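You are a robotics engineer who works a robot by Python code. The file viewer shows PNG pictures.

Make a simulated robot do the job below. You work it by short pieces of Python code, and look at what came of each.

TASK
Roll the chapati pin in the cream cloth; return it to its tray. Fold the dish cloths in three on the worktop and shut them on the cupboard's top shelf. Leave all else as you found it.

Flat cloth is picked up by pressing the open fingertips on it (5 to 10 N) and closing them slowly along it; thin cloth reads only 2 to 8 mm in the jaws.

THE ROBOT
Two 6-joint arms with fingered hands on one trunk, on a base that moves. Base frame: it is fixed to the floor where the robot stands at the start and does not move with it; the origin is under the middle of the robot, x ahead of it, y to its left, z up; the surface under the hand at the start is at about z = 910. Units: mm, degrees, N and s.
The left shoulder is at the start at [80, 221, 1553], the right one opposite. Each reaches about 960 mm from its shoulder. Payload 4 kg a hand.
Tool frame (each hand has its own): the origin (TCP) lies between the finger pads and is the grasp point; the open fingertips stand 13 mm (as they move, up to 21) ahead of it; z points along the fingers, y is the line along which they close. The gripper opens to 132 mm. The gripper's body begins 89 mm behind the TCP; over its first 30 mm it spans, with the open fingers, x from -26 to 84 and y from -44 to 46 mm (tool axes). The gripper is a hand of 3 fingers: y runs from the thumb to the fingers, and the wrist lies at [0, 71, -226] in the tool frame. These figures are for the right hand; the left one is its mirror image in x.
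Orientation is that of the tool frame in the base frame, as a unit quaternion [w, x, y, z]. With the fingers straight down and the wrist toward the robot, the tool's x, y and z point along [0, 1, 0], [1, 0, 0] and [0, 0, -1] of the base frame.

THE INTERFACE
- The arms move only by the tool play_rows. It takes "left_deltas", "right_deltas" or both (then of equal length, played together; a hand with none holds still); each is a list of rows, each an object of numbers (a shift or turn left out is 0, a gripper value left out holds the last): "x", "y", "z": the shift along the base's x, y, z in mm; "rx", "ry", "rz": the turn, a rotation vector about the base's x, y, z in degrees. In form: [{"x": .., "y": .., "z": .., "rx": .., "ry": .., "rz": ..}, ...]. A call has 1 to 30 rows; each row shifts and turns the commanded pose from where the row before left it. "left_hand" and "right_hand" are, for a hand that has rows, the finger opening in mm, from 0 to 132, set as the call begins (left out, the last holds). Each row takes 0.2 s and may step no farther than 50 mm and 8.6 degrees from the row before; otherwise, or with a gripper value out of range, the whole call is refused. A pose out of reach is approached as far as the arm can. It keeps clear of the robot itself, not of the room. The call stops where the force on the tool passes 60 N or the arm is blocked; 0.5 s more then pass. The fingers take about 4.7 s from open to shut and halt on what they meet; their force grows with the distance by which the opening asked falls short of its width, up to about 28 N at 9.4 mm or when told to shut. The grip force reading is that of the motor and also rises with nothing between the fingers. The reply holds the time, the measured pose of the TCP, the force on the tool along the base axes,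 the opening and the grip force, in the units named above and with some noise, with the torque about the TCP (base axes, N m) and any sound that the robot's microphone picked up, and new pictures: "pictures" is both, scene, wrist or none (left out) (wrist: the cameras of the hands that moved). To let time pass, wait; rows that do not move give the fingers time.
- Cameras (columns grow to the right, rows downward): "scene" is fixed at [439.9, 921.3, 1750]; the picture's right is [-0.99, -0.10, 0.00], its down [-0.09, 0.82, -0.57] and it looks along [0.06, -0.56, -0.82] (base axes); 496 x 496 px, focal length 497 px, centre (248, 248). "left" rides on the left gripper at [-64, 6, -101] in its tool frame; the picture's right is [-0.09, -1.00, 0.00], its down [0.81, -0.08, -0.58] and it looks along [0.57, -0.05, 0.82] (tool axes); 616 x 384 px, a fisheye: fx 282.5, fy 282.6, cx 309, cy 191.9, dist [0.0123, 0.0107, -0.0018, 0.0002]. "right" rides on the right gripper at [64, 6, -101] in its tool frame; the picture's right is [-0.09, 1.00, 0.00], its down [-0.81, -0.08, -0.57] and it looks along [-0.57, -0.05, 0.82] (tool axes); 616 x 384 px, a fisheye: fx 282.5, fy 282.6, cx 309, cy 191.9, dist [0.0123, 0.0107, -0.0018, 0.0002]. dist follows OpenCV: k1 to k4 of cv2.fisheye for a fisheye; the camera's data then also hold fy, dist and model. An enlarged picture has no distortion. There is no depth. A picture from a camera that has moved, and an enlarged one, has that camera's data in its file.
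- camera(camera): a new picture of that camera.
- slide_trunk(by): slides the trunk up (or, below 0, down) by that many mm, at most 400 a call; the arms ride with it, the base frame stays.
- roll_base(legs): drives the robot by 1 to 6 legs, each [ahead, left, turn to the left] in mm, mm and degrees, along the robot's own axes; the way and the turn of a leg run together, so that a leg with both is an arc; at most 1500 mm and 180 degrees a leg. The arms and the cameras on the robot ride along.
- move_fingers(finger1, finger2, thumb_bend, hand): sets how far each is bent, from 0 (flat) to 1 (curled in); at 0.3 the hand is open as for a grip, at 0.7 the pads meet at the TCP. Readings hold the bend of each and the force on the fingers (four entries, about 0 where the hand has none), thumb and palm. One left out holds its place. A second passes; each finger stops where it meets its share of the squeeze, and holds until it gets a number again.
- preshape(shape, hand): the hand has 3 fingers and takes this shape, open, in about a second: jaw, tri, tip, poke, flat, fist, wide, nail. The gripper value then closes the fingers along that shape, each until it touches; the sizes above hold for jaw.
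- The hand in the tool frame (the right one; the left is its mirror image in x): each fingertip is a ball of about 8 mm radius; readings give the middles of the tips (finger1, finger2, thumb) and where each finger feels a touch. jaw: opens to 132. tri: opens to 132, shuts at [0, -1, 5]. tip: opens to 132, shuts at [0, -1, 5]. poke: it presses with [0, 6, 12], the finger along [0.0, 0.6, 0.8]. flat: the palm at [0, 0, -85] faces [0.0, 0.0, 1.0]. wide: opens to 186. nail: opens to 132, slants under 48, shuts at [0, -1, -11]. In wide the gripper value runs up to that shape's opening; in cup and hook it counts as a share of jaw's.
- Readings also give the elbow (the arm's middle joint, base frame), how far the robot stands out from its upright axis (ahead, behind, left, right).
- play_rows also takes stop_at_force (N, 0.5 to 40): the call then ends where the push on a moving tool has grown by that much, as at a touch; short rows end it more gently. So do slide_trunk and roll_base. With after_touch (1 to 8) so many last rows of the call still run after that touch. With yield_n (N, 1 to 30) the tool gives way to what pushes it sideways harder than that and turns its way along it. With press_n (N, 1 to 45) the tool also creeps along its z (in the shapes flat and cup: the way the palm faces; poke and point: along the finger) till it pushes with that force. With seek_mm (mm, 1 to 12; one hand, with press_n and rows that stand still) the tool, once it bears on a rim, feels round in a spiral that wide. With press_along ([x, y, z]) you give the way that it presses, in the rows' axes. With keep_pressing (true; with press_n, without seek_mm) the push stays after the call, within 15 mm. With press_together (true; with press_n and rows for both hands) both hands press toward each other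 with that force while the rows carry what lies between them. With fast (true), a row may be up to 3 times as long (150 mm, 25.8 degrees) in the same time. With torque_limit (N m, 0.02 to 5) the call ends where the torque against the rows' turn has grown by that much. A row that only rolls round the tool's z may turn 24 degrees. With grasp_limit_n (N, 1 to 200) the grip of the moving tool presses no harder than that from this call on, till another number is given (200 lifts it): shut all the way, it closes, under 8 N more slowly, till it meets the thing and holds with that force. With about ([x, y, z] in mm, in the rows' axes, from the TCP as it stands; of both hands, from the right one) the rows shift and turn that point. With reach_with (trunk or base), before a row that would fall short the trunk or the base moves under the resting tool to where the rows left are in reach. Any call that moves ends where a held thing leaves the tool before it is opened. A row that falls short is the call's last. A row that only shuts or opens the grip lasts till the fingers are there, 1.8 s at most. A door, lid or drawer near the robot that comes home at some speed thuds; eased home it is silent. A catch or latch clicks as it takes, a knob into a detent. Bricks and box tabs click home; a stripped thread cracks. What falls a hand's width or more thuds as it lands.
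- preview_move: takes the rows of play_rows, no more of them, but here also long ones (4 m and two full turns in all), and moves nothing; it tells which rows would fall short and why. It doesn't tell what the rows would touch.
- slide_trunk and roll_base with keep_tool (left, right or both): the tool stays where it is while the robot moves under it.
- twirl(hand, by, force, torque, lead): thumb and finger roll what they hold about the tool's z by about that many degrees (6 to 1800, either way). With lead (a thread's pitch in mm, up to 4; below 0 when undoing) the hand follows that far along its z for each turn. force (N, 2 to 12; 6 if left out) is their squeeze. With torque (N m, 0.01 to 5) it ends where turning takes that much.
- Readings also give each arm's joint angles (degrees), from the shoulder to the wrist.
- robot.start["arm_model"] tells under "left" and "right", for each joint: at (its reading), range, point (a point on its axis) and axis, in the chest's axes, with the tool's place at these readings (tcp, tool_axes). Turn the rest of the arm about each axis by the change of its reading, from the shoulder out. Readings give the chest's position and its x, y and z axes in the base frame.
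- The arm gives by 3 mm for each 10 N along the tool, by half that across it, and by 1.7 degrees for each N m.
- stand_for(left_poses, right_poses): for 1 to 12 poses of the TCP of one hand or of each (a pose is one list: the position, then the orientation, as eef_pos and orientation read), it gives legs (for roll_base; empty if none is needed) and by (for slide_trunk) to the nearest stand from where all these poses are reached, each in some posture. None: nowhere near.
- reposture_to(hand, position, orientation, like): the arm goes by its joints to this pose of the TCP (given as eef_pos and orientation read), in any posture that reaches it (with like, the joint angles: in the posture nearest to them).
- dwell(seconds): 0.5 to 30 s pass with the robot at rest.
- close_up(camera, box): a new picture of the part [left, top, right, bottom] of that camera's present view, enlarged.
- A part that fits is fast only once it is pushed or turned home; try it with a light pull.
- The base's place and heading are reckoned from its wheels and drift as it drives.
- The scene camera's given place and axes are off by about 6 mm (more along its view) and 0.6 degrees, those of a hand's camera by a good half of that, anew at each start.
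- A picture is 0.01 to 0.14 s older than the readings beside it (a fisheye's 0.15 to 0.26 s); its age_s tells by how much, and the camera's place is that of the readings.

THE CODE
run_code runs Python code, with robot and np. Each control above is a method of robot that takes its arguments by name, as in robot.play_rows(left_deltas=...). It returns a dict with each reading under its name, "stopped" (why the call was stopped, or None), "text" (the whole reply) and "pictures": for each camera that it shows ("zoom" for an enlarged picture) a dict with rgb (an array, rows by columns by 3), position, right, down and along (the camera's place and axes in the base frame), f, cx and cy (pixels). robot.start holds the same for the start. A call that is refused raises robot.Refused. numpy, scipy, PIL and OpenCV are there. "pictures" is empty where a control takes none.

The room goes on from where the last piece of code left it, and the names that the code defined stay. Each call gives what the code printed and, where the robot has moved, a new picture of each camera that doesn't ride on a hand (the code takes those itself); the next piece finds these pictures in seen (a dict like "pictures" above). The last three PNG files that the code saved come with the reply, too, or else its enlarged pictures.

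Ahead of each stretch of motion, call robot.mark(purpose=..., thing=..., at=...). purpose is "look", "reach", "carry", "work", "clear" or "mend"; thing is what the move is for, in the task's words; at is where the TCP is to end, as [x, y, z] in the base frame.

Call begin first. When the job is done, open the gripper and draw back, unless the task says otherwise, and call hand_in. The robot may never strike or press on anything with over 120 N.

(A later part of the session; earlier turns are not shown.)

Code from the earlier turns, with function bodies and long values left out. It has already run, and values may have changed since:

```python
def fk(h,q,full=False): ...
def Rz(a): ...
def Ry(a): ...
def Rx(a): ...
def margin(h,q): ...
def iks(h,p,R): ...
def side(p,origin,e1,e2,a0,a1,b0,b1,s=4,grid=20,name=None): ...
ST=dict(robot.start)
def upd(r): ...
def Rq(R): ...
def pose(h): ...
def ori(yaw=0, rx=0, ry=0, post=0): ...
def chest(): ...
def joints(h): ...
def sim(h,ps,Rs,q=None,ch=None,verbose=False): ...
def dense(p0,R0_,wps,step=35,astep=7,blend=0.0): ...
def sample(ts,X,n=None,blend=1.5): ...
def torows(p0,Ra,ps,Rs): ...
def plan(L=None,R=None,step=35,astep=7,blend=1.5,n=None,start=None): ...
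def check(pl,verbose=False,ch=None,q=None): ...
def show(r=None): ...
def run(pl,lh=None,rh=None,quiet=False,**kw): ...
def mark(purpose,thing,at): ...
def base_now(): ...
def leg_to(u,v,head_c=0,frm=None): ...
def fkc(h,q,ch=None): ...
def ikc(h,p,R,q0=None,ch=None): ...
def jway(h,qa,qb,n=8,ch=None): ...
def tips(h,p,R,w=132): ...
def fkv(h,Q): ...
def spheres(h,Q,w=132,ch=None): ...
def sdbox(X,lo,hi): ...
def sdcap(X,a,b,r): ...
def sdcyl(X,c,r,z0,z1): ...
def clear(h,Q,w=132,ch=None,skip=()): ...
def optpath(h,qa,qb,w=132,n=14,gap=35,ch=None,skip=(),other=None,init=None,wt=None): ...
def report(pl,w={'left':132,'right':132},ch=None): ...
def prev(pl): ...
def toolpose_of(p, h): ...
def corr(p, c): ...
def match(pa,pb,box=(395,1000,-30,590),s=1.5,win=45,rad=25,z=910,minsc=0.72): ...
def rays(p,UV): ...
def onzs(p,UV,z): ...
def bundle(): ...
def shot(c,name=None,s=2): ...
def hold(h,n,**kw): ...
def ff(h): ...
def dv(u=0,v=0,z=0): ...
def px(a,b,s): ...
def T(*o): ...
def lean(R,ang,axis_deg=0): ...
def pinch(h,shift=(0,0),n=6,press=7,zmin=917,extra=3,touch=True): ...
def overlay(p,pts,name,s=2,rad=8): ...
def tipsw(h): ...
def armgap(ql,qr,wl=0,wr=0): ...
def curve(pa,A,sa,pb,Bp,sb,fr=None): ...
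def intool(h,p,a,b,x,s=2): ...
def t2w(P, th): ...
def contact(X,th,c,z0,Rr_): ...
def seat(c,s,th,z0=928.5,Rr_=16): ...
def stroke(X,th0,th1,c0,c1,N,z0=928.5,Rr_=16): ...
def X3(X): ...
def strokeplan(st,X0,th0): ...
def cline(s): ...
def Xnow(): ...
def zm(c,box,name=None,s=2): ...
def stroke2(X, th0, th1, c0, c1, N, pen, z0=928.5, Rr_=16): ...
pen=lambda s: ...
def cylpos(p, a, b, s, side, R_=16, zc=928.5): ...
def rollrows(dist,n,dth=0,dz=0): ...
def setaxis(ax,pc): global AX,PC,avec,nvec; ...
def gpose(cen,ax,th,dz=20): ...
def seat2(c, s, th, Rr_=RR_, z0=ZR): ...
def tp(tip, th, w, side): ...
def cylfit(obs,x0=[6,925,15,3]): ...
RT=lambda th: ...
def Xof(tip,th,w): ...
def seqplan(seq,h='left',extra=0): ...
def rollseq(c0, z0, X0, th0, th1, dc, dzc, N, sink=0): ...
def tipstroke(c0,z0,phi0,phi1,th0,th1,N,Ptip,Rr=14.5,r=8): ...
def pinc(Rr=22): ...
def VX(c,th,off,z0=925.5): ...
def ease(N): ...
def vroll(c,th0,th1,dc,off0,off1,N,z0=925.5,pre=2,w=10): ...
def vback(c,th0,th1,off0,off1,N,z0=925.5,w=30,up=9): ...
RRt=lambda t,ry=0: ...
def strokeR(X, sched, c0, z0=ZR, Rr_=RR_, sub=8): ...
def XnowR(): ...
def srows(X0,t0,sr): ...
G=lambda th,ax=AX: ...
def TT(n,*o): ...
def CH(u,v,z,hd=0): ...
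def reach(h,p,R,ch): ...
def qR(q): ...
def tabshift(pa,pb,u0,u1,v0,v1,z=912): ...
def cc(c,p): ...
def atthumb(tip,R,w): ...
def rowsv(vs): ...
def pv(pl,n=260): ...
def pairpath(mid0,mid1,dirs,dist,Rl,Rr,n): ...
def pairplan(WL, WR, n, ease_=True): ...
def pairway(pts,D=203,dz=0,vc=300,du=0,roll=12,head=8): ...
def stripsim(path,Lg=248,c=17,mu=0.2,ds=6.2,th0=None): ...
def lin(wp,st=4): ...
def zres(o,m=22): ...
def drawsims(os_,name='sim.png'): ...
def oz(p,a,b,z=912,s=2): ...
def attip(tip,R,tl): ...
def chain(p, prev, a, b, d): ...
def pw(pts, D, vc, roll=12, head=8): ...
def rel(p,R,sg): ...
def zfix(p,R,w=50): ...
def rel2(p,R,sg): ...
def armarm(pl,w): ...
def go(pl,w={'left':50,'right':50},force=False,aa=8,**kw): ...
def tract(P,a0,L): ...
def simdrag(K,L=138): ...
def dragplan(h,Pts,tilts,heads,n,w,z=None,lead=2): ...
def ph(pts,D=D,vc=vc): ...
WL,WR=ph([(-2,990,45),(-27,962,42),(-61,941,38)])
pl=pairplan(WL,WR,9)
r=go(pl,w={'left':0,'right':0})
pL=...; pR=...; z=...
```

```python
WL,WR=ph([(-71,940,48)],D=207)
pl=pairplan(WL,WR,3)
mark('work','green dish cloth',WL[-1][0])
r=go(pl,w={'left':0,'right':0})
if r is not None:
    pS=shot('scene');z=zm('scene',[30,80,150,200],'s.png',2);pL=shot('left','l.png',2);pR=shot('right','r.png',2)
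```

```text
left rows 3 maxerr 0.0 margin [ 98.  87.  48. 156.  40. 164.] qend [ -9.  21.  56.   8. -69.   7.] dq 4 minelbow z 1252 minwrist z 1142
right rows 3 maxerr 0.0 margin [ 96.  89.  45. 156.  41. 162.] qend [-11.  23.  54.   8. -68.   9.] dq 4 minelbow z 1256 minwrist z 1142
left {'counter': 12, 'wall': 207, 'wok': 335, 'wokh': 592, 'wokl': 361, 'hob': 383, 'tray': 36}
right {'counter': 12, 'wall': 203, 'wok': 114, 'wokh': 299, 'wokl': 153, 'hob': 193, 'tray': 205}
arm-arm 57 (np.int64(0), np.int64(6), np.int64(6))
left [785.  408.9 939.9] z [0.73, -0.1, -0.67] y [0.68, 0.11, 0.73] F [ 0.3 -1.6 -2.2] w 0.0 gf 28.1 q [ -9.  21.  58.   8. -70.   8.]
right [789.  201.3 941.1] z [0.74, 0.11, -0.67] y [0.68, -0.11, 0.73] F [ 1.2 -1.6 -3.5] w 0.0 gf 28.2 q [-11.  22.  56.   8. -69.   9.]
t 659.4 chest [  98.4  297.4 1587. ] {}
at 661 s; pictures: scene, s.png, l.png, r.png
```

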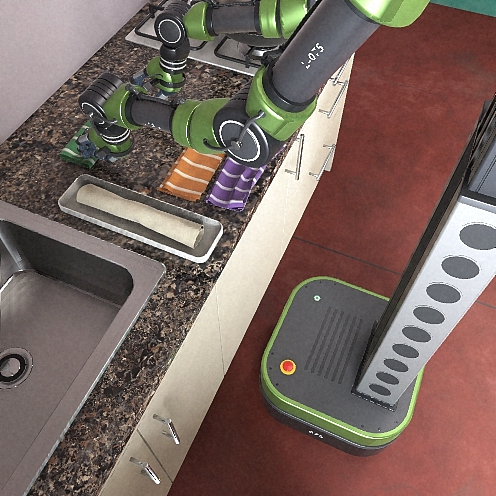

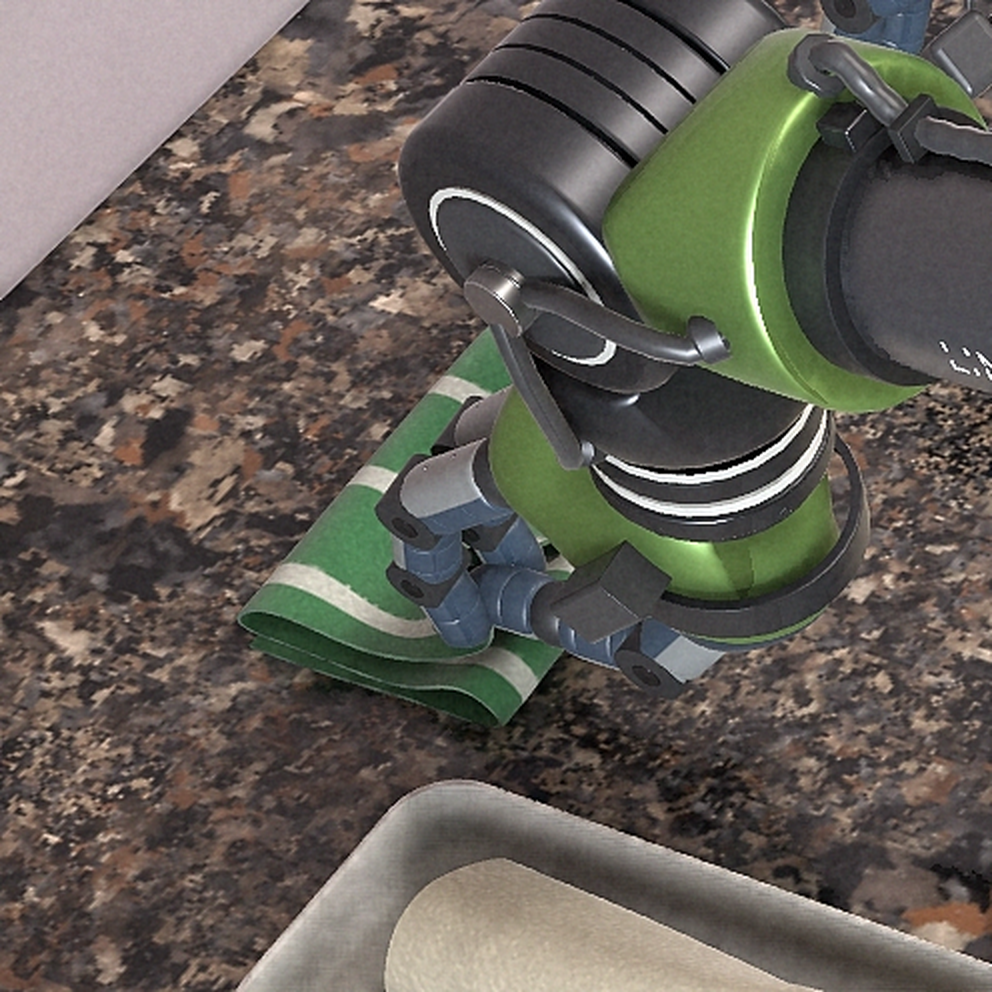

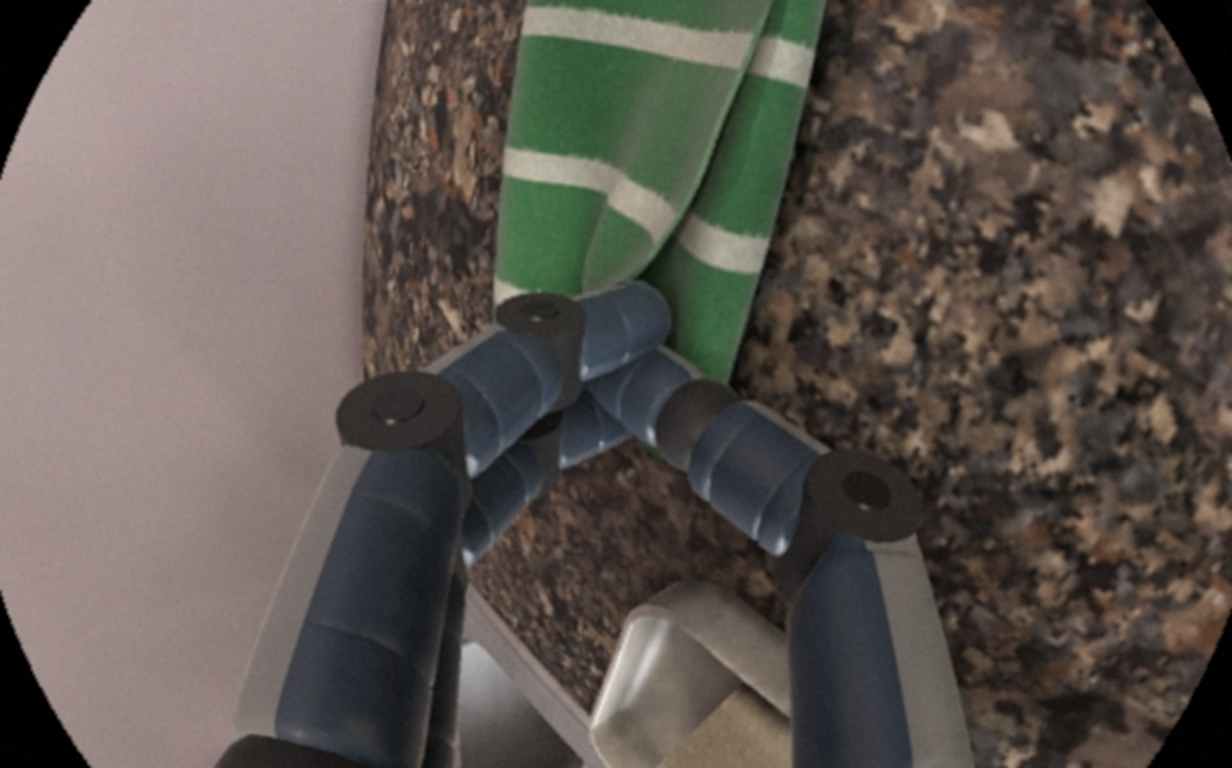

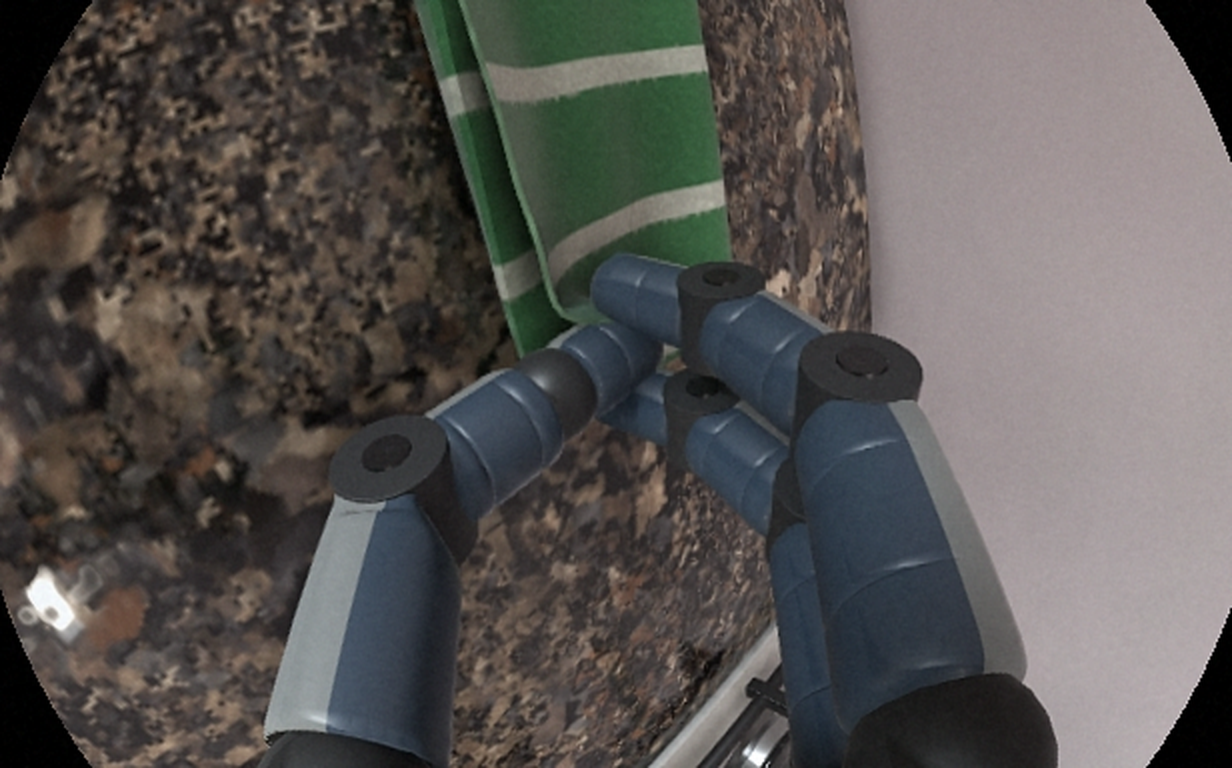

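```python
pl=plan(L=rel2(*pose('left'),1),R=rel2(*pose('right'),-1),blend=1)
mark('clear','green dish cloth',pl['left']['ps'][-1])
r=go(pl,w={'left':22,'right':22},lh=22,rh=22)
if r is not None:
    pS=shot('scene');z=zm('scene',[40,70,200,210],'s.png',2);pL=shot('left','l.png',2);pR=shot('right','r.png',2)
```

```text
left rows 10 maxerr 0.1 margin [ 98.  76.  54. 156.  31. 162.] qend [ -9.  10.  82.   7. -84.  10.] dq 7 minelbow z 1225 minwrist z 1144
right rows 10 maxerr 0.2 margin [ 95.  77.  53. 156.  32. 160.] qend [-12.  11.  81.   7. -83.  12.] dq 7 minelbow z 1227 minwrist z 1145
left {'counter': 5, 'wall': 205, 'wok': 330, 'wokh': 576, 'wokl': 364, 'hob': 384, 'tray': 37}
right {'counter': 6, 'wall': 201, 'wok': 115, 'wokh': 294, 'wokl': 156, 'hob': 193, 'tray': 206}
arm-arm 60 (np.int64(1), np.int64(6), np.int64(6))
left [ 732.8  412.9 1000.2] z [0.73, -0.1, -0.67] y [0.68, 0.11, 0.73] F [-0.3 -2.4 -1.8] w 21.2 gf 0.1 q [-10.  10.  83.   7. -84.  10.]
right [ 736.9  197.8 1001.3] z [0.74, 0.1, -0.67] y [0.68, -0.11, 0.73] F [ 0.6 -1.1 -3.6] w 23.8 gf 0.1 q [-12.  11.  82.   7. -84.  12.]
t 663.5 chest [  98.3  297.4 1587. ] {}
at 663 s; pictures: scene, s.png, l.png, r.png
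```

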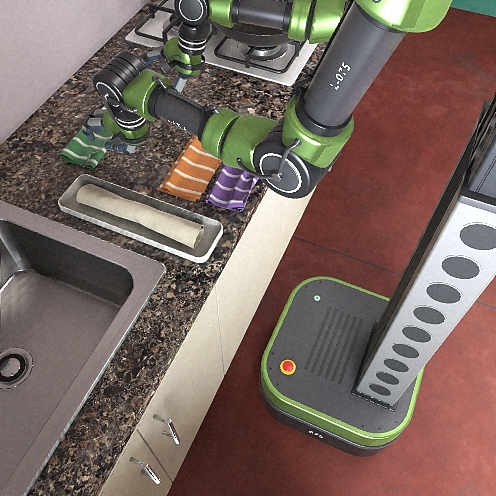

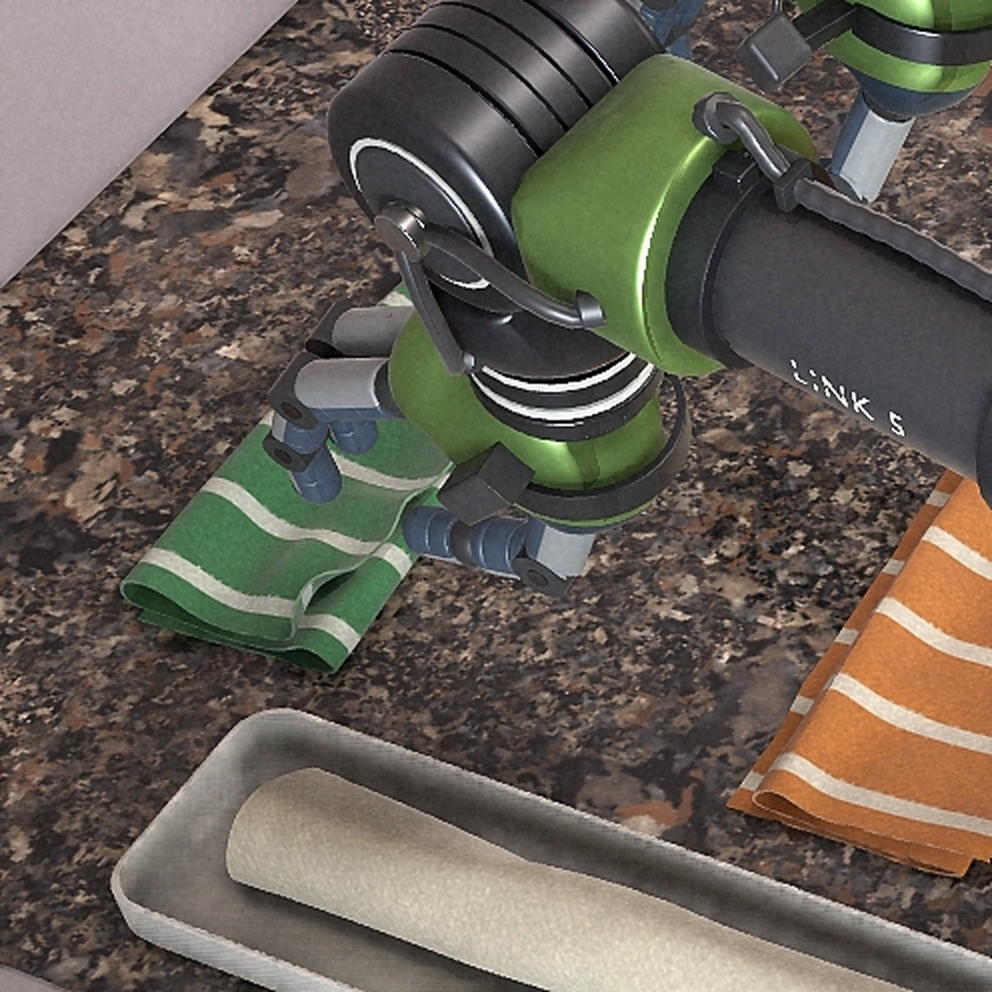

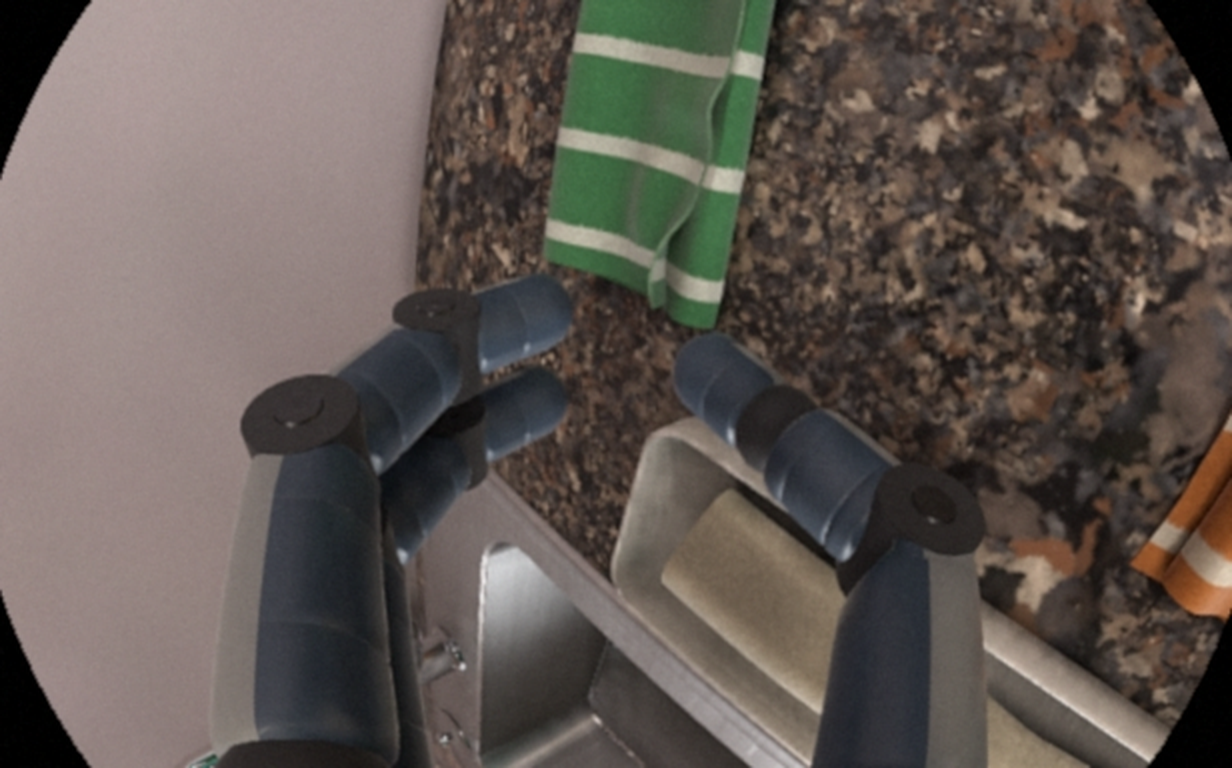

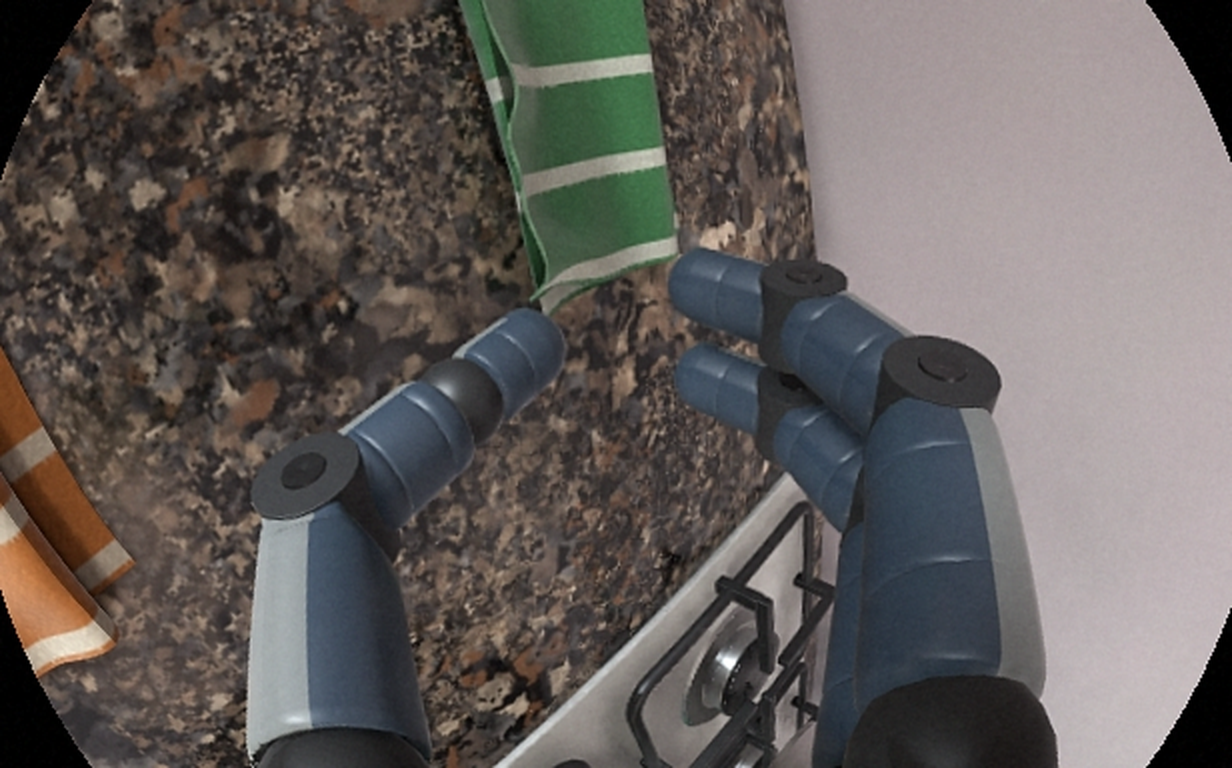

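```python
zl=zm('left',[250,0,430,180],'zl.png',2);zr=zm('right',[200,0,380,180],'zr.png',2);z=zm('scene',[50,115,125,185],'s.png',2)
```

```text
at 663 s; pictures: zl.png, zr.png, s.png
```

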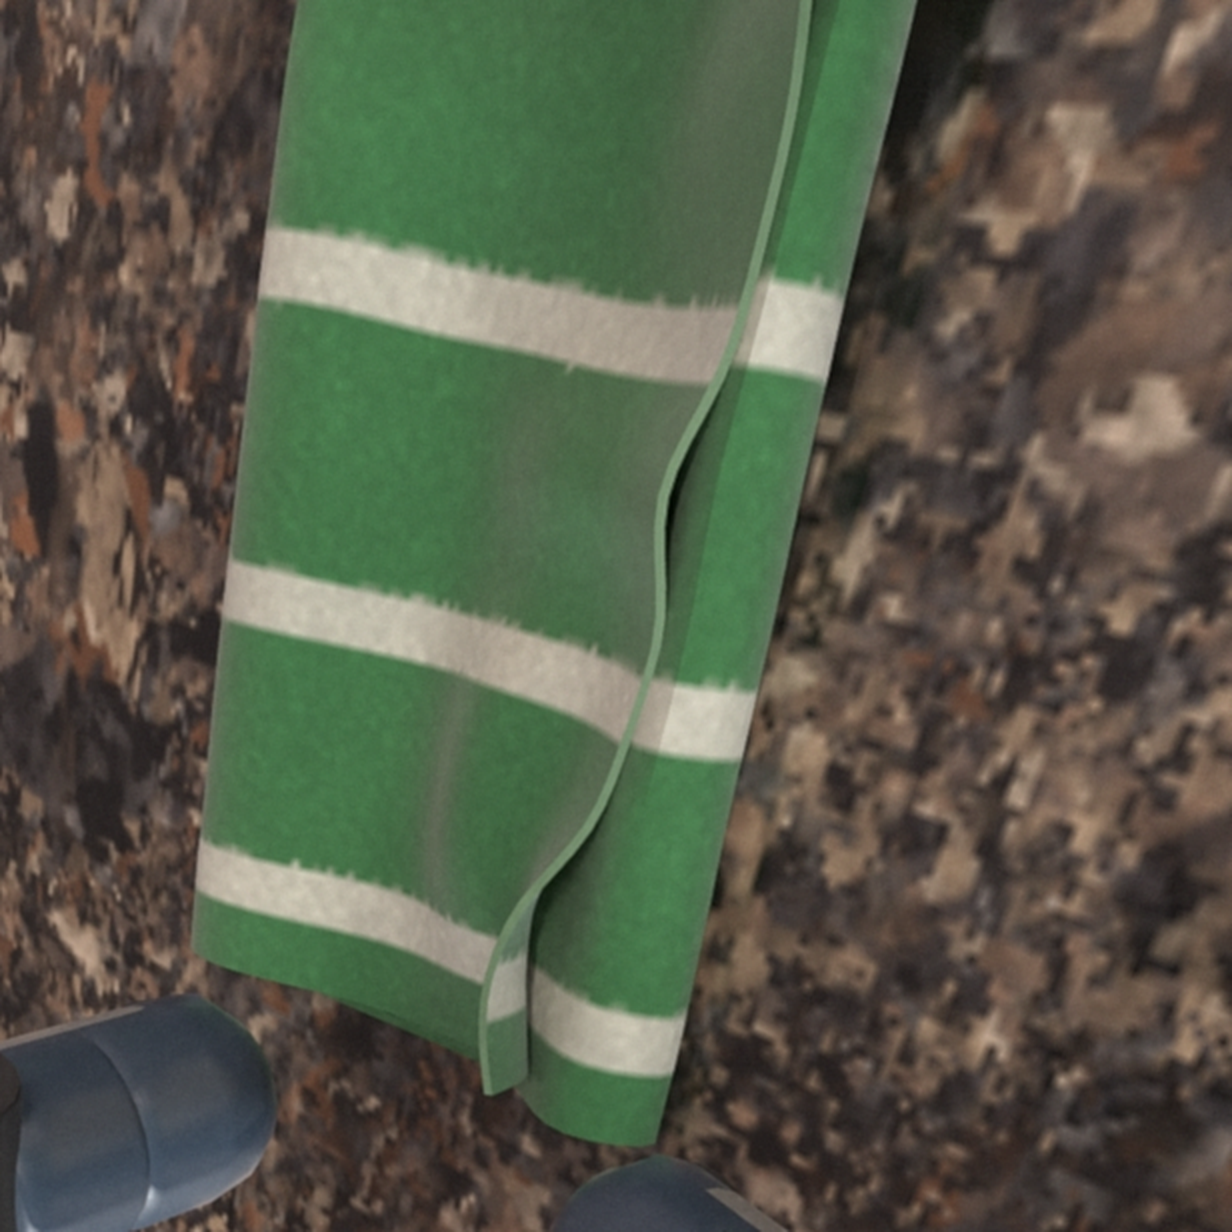

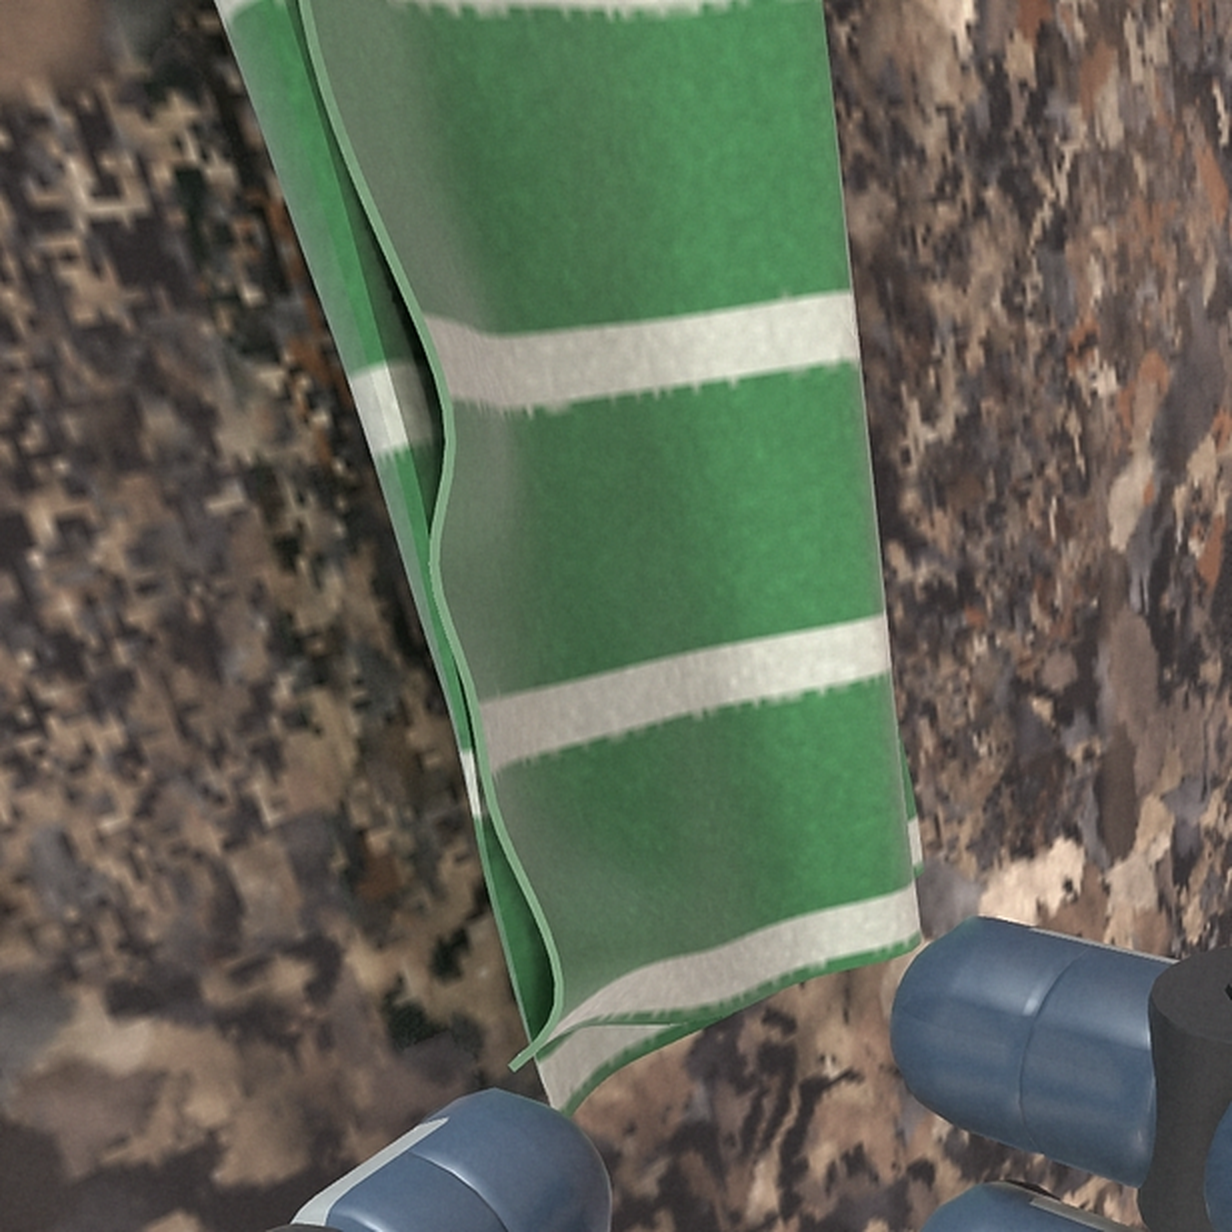

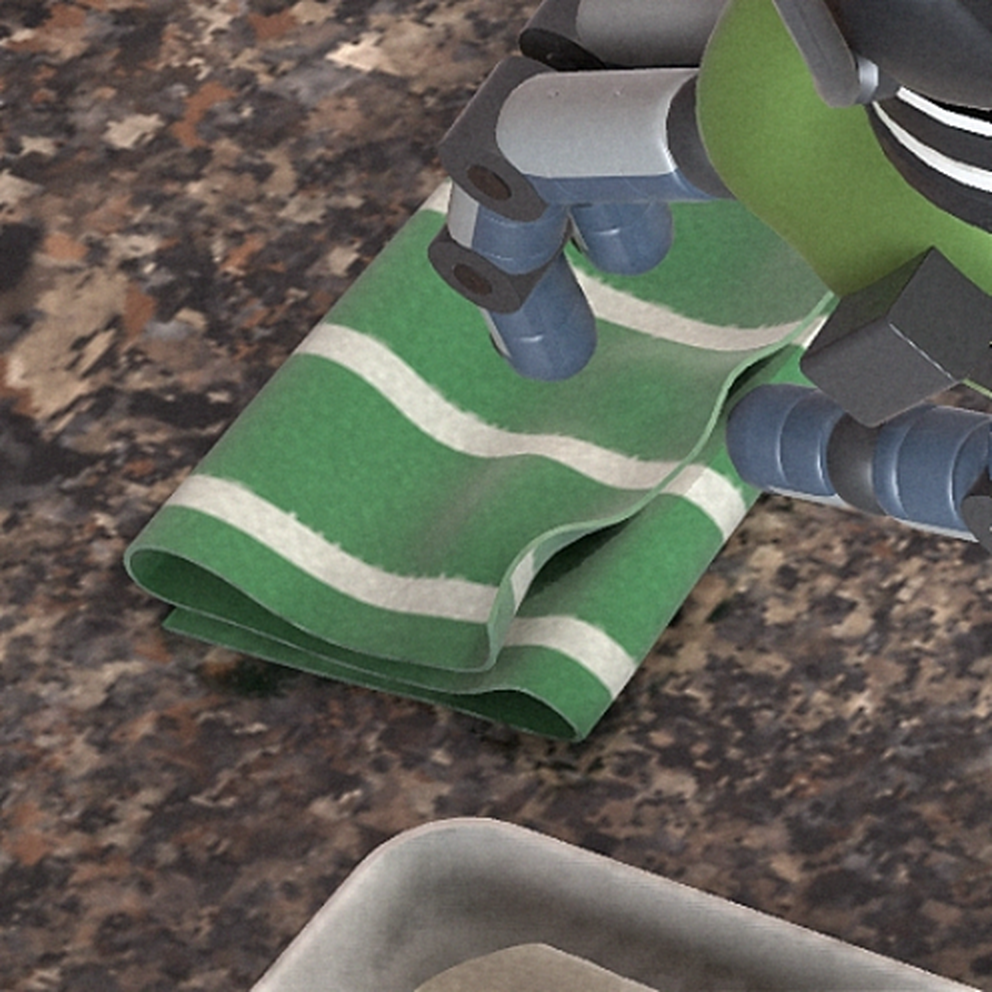

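```python
TT('corner',(zl,488,1092,2),(z,490,627,2))
TT('hemS1',(zl,492,975,2),(z,503,583,2))
TT('hemS2',(zl,638,712,2),(z,672,476,2))
TT('fold1L',(zl,656,1143,2),(z,583,738,2))
TT('fold2L',(zl,194,948,2),(z,126,560,2))
TT('fold2S2',(zl,226,590,2),(z,305,342,2))
print('R',oz(zr,570,1117,920),oz(zr,919,942,924),oz(zr,514,1068,935),oz(zr,470,785,921),oz(zr,370,410,921))
print({k:v for k,v in ST.items() if not k.startswith('left') and not k.startswith('right') and k not in('pictures','text')})
print(robot.start.keys())
```

```text
corner [781.5 426.9 931.1] [0.2 0.2]
hemS1 [789.2 413.8 926.5] [0.2 0.2]
hemS2 [779.7 377.4 923.2] [0. 0.]
fold1L [765.5 429.8 913.5] [0.1 0.1]
fold2L [854.7 433.5 923.3] [0.6 0.6]
fold2S2 [854.8 378.7 926.9] [0.2 0.2]
R [778. 175. 920.] [851. 174. 924.] [762. 190. 935.] [776. 220. 921.] [777. 260. 921.]
{'stopped': None, 'time': 663.5, 'trunk travel left (down, up)': [-840.0, 0.0], 'robot x, y, heading': [183.5, 256.0, -17.9], 'stands out': [670.0, 290.0, 300.0, 300.0], 'chest position': [185.4, 252.5, 1587.0], 'chest axes': [[0.9508, -0.3099, -0.0028], [0.3099, 0.9508, -0.0001], [0.0026, -0.0008, 1.0]], 'arm_model': {'left': {'at': [65.15, 31.27, 0.0, 64.75, -38.38, -110.37, -74.31], 'range': [[-107.0, 107.0], [-66.0, 124.0], [0.0, 0.0], [2.0, 147.0], [-164.0, 164.0], [-115.0, 115.0], [-172.0, 172.0]], 'point': [[75.3, 218.1, 104.3], [75.6, 218.2, 0.7], [100.4, 271.4, -95.3], [171.8, 424.8, -299.5], [219.3, 527.2, -325.4], [316.4, 737.0, -300.4], [271.7, 737.2, -354.2]], 'axis': [[-0.0028, -0.0017, 1.0], [0.9074, -0.4202, 0.0019], [0.0, 0.0, 0.0], [0.9074, -0.4202, 0.0019], [-0.4176, -0.9023, -0.1076], [0.7405, -0.2692, -0.6158], [0.6391, -0.0017, 0.7692]], 'slides': [False, False, False, False, False, False, False], 'tcp': [246.8, 737.5, -526.4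], 'tool_axes': [[0.0001, 1.0, 0.0022], [1.0, -0.0001, 0.0049], [0.0049, 0.0022, -1.0]]}, 'right': {'at': [-8.68, 55.15, 0.0, 21.02, 6.2, -115.6, 9.35], 'range': [[-107.0, 107.0], [-66.0, 124.0], [0.0, 0.0], [2.0, 147.0], [-164.0, 164.0], [-115.0, 115.0], [-172.0, 172.0]], 'point': [[75.3, -223.6, 103.6], [75.6, -223.4, 0.0], [167.0, -209.4, -64.0], [401.7, -173.4, -182.2], [498.0, -158.7, -244.9], [721.4, -124.5, -299.8], [676.6, -124.4, -353.6]], 'axis': [[0.0028, 0.0017, -1.0], [0.1509, -0.9886, -0.0012], [0.0, 0.0, 0.0], [0.1509, -0.9886, -0.0012], [0.9605, 0.1469, -0.2362], [0.1248, -0.9865, -0.1061], [-0.6392, 0.0019, -0.7691]], 'slides': [False, False, False, False, False, False, False], 'tcp': [651.8, -124.0, -525.8], 'tool_axes': [[0.0002, 1.0, 0.0023], [1.0, -0.0003, 0.0047], [0.0047, 0.0023, -1.0]]}}, 'stopped in row 7 (left hand)': "the force on the tool changed by as much as was asked; the commanded pose now lies on the row's line, as far along as the tool got", 'stopped in row 6 (left hand)': 'the held thing left the tool; the commanded pose is now the measured one', 'stopped in row 6 (right hand)': "the force on the tool changed by as much as was asked; the commanded pose now lies on the row's line, as far along as the tool got", 'stopped in row 4 (left hand)': 'the held thing left the tool; the commanded pose is now the measured one', 'stopped in row 8 (right hand)': "the force on the tool changed by as much as was asked; the commanded pose now lies on the row's line, as far along as the tool got", 'stopped in row 5 (left hand)': "the force on the tool changed by as much as was asked; the commanded pose now lies on the row's line, as far along as the tool got", 'stopped in row 7 (right hand)': "the force on the tool changed by as much as was asked; the commanded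 pose now lies on the row's line, as far along as the tool got", 'stopped in row 10 (left hand)': "the force on the tool changed by as much as was asked; the commanded pose now lies on the row's line, as far along as the tool got"}
dict_keys(['stopped', 'text', 'time', 'left_eef_pos', 'left_orientation', 'left_wrist_force', 'left_wrist_torque', 'left_grip_width', 'left_gripper_force', 'left_shape', 'left_bend', 'left_finger forces', 'left_fingertips', 'left_joint angles', 'left_elbow', 'right_eef_pos', 'right_orientation', 'right_wrist_force', 'right_wrist_torque', 'right_grip_width', 'right_gripper_force', 'right_shape', 'right_bend', 'right_finger forces', 'right_fingertips', 'right_joint angles', 'right_elbow', 'trunk travel left (down, up)', 'robot x, y, heading', 'stands out', 'chest position', 'chest axes', 'pictures', 'arm_model'])
at 663 s; pictures: none, as the robot has not moved
```

```python
RL_=ori(10,0,-37,-8);RR_=ori(-10,0,-37,8)
WL=[(atthumb((790,415,962),RL_,22),RL_),(atthumb((801,415,940),RL_,22),RL_),(atthumb((793,415,931),RL_,22),RL_),(atthumb((784,415,927),RL_,22),RL_)]
WR=[(atthumb((793,200,962),RR_,22),RR_),(atthumb((804,200,942),RR_,22),RR_),(atthumb((800,200,932),RR_,22),RR_),(atthumb((795,200,927),RR_,22),RR_)]
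pl=pairplan(WL,WR,10)
print(WL[-1][0],WR[-1][0])
mark('reach','green dish cloth',WL[-1][0])
r=go(pl,w={'left':22,'right':22})
if r is not None:
    print(tipsw('left'),tipsw('right'))
    pS=shot('scene');z=zm('scene',[40,100,140,190],'s.png',2);pL=shot('left','l.png',2);pR=shot('right','r.png',2)
```

```text
[797.7 416.6 942. ] [808.7 198.4 942. ]
left rows 10 maxerr 0.1 margin [ 98.  81.  37. 157.  30. 163.] qend [ -8.  32.  43.   7. -78.   6.] dq 14 minelbow z 1234 minwrist z 1164
right rows 10 maxerr 0.2 margin [ 96.  82.  32. 157.  31. 161.] qend [-10.  37.  35.   7. -74.   8.] dq 15 minelbow z 1236 minwrist z 1164
left {'counter': 8, 'wall': 175, 'wok': 335, 'wokh': 585, 'wokl': 365, 'hob': 390, 'tray': 36}
right {'counter': 8, 'wall': 172, 'wok': 137, 'wokh': 296, 'wokl': 153, 'hob': 196, 'tray': 210}
arm-arm 65 (np.int64(4), np.int64(6), np.int64(6))
left [798.3 416.3 941.7] z [0.6, -0.09, -0.79] y [0.8, 0.06, 0.6] F [-0.1 -1.6 -1. ] w 21.2 gf 0.1 q [ -8.  31.  46.   7. -78.   6.]
right [809.3 197.8 941.1] z [0.59, 0.08, -0.8] y [0.81, -0.06, 0.59] F [ 0.6 -0.9 -2.3] w 23.6 gf 0.0 q [-10.  35.  37.   7. -75.   8.]
t 666.0 chest [  99.4  297.5 1587. ] {}
[[816.4 404.7 950.9]
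 [816.2 429.  947.8]
 [784.5 414.5 926.4]] [[827.4 209.3 950.1]
 [827.3 185.9 946.8]
 [795.  199.4 925.4]]
at 666 s; pictures: scene, s.png, l.png, r.png
```

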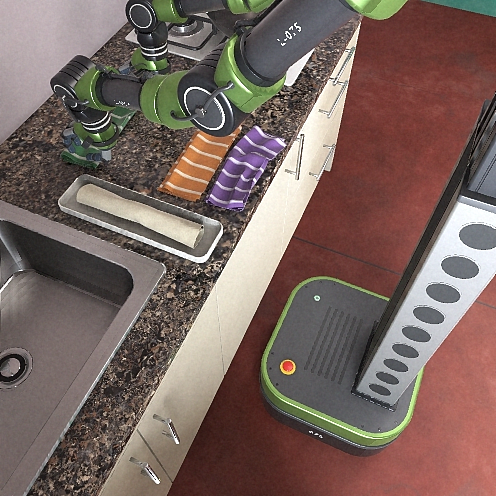

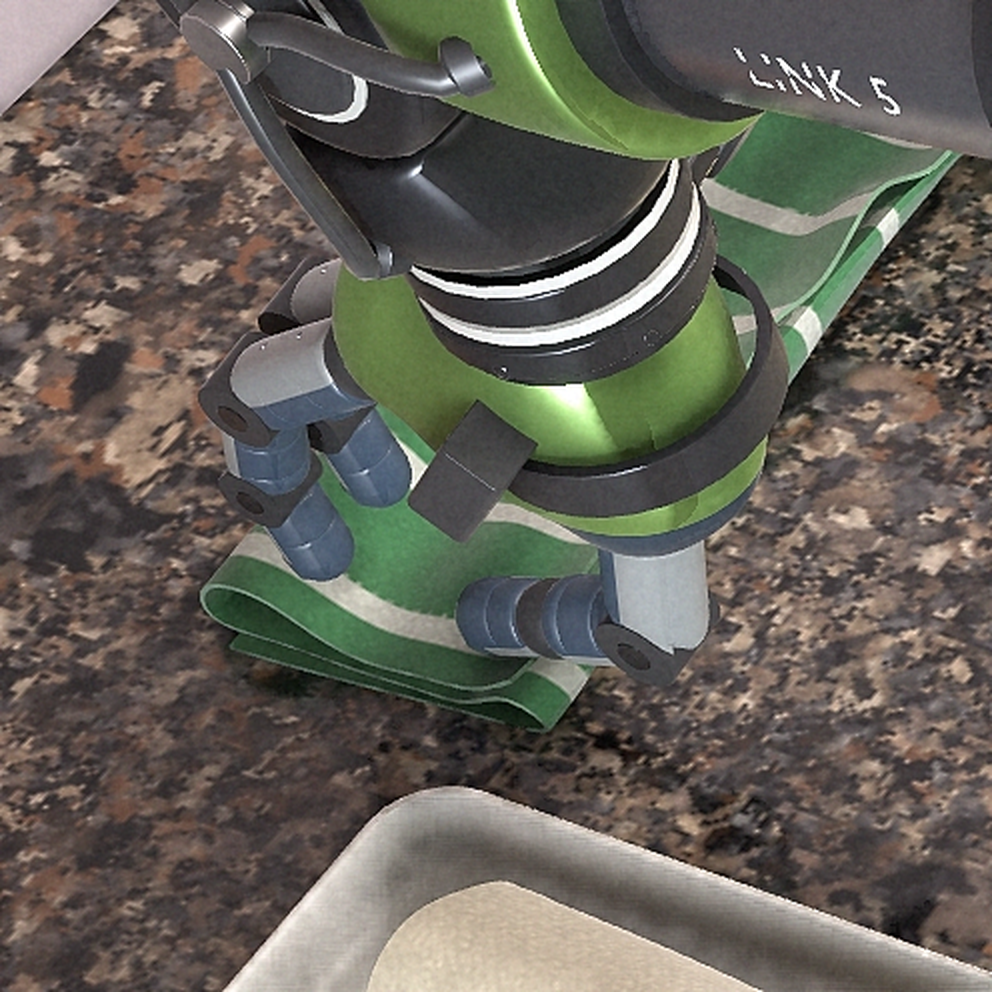

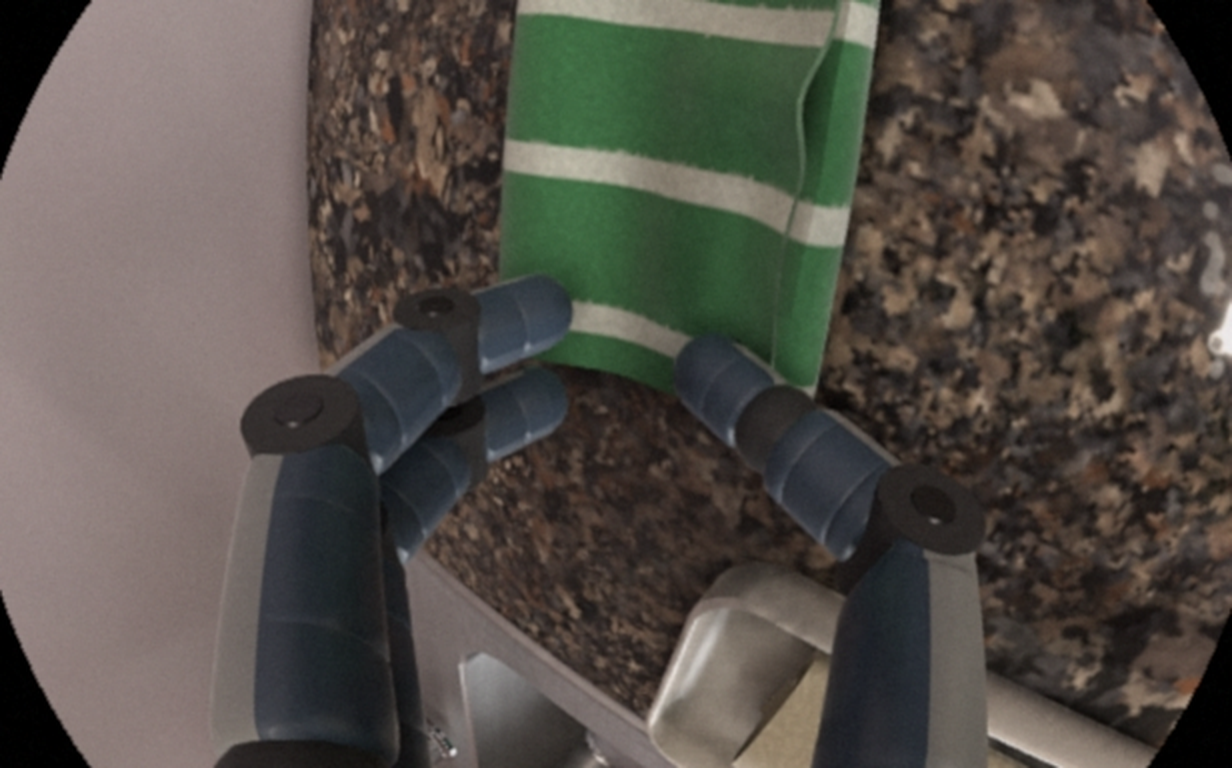

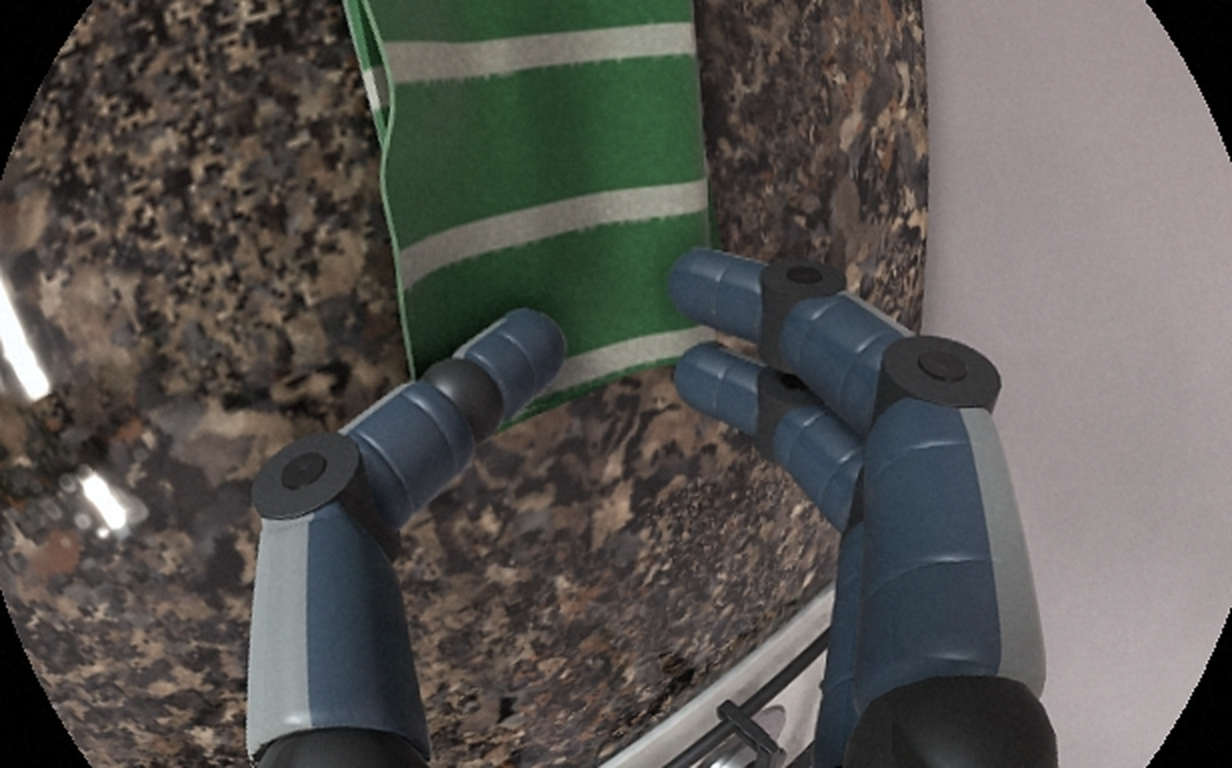

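```python
n=14
wt=np.array([0,0,.2,.5,.8]+[1]*(n-8)+[.8,.5,.2]);f=np.cumsum(wt)/wt.sum()
pl={}
for h,du in(('left',-143),('right',-148)):
    p0,R0_=pose(h);ps_=p0+f[:,None]*np.array([du,-10,0]);Rs=np.array([R0_]*n)
    pl[h]=dict(ps=ps_,Rs=Rs,rows=torows(p0,R0_,ps_,Rs))
mark('carry','green dish cloth',pl['left']['ps'][-1])
r=go(pl,w={'left':22,'right':22},press_n=4,press_along=[0,0,-1])
if r is not None:
    print(tipsw('left'),tipsw('right'))
    pS=shot('scene');z=zm('scene',[90,100,250,240],'s.png',2);pL=shot('left','l.png',2);pR=shot('right','r.png',2)
```

```text
left rows 14 maxerr 0.1 margin [ 95.  71.  42. 157.  26. 160.] qend [-12.   5.  82.   7. -89.  12.] dq 5 minelbow z 1217 minwrist z 1163
right rows 14 maxerr 0.1 margin [ 95.  72.  33. 157.  26. 160.] qend [-12.   6.  81.   6. -89.  12.] dq 6 minelbow z 1218 minwrist z 1163
left {'counter': 8, 'wall': 192, 'wok': 317, 'wokh': 548, 'wokl': 366, 'hob': 380, 'tray': 29}
right {'counter': 7, 'wall': 181, 'wok': 113, 'wokh': 292, 'wokl': 152, 'hob': 186, 'tray': 210}
arm-arm 66 (np.int64(13), np.int64(6), np.int64(6))
left [655.  406.7 936.4] z [0.6, -0.09, -0.79] y [0.8, 0.06, 0.6] F [ 1.8 -1.5  6.9] w 22.3 gf 0.0 q [-12.   5.  82.   7. -88.  12.]
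right [662.4 188.2 936.6] z [0.6, 0.09, -0.8] y [0.8, -0.06, 0.59] F [ 2.6 -1.4  8.1] w 23.8 gf 0.0 q [-12.   6.  80.   7. -88.  12.]
t 669.5 chest [  95.5  297.6 1587.1] {}
[[673.  395.1 945.6]
 [672.8 419.4 942.5]
 [641.2 404.9 921.1]] [[680.4 199.8 945.7]
 [680.4 176.4 942.4]
 [648.3 189.9 921.6]]
at 669 s; pictures: scene, s.png, l.png, r.png
```

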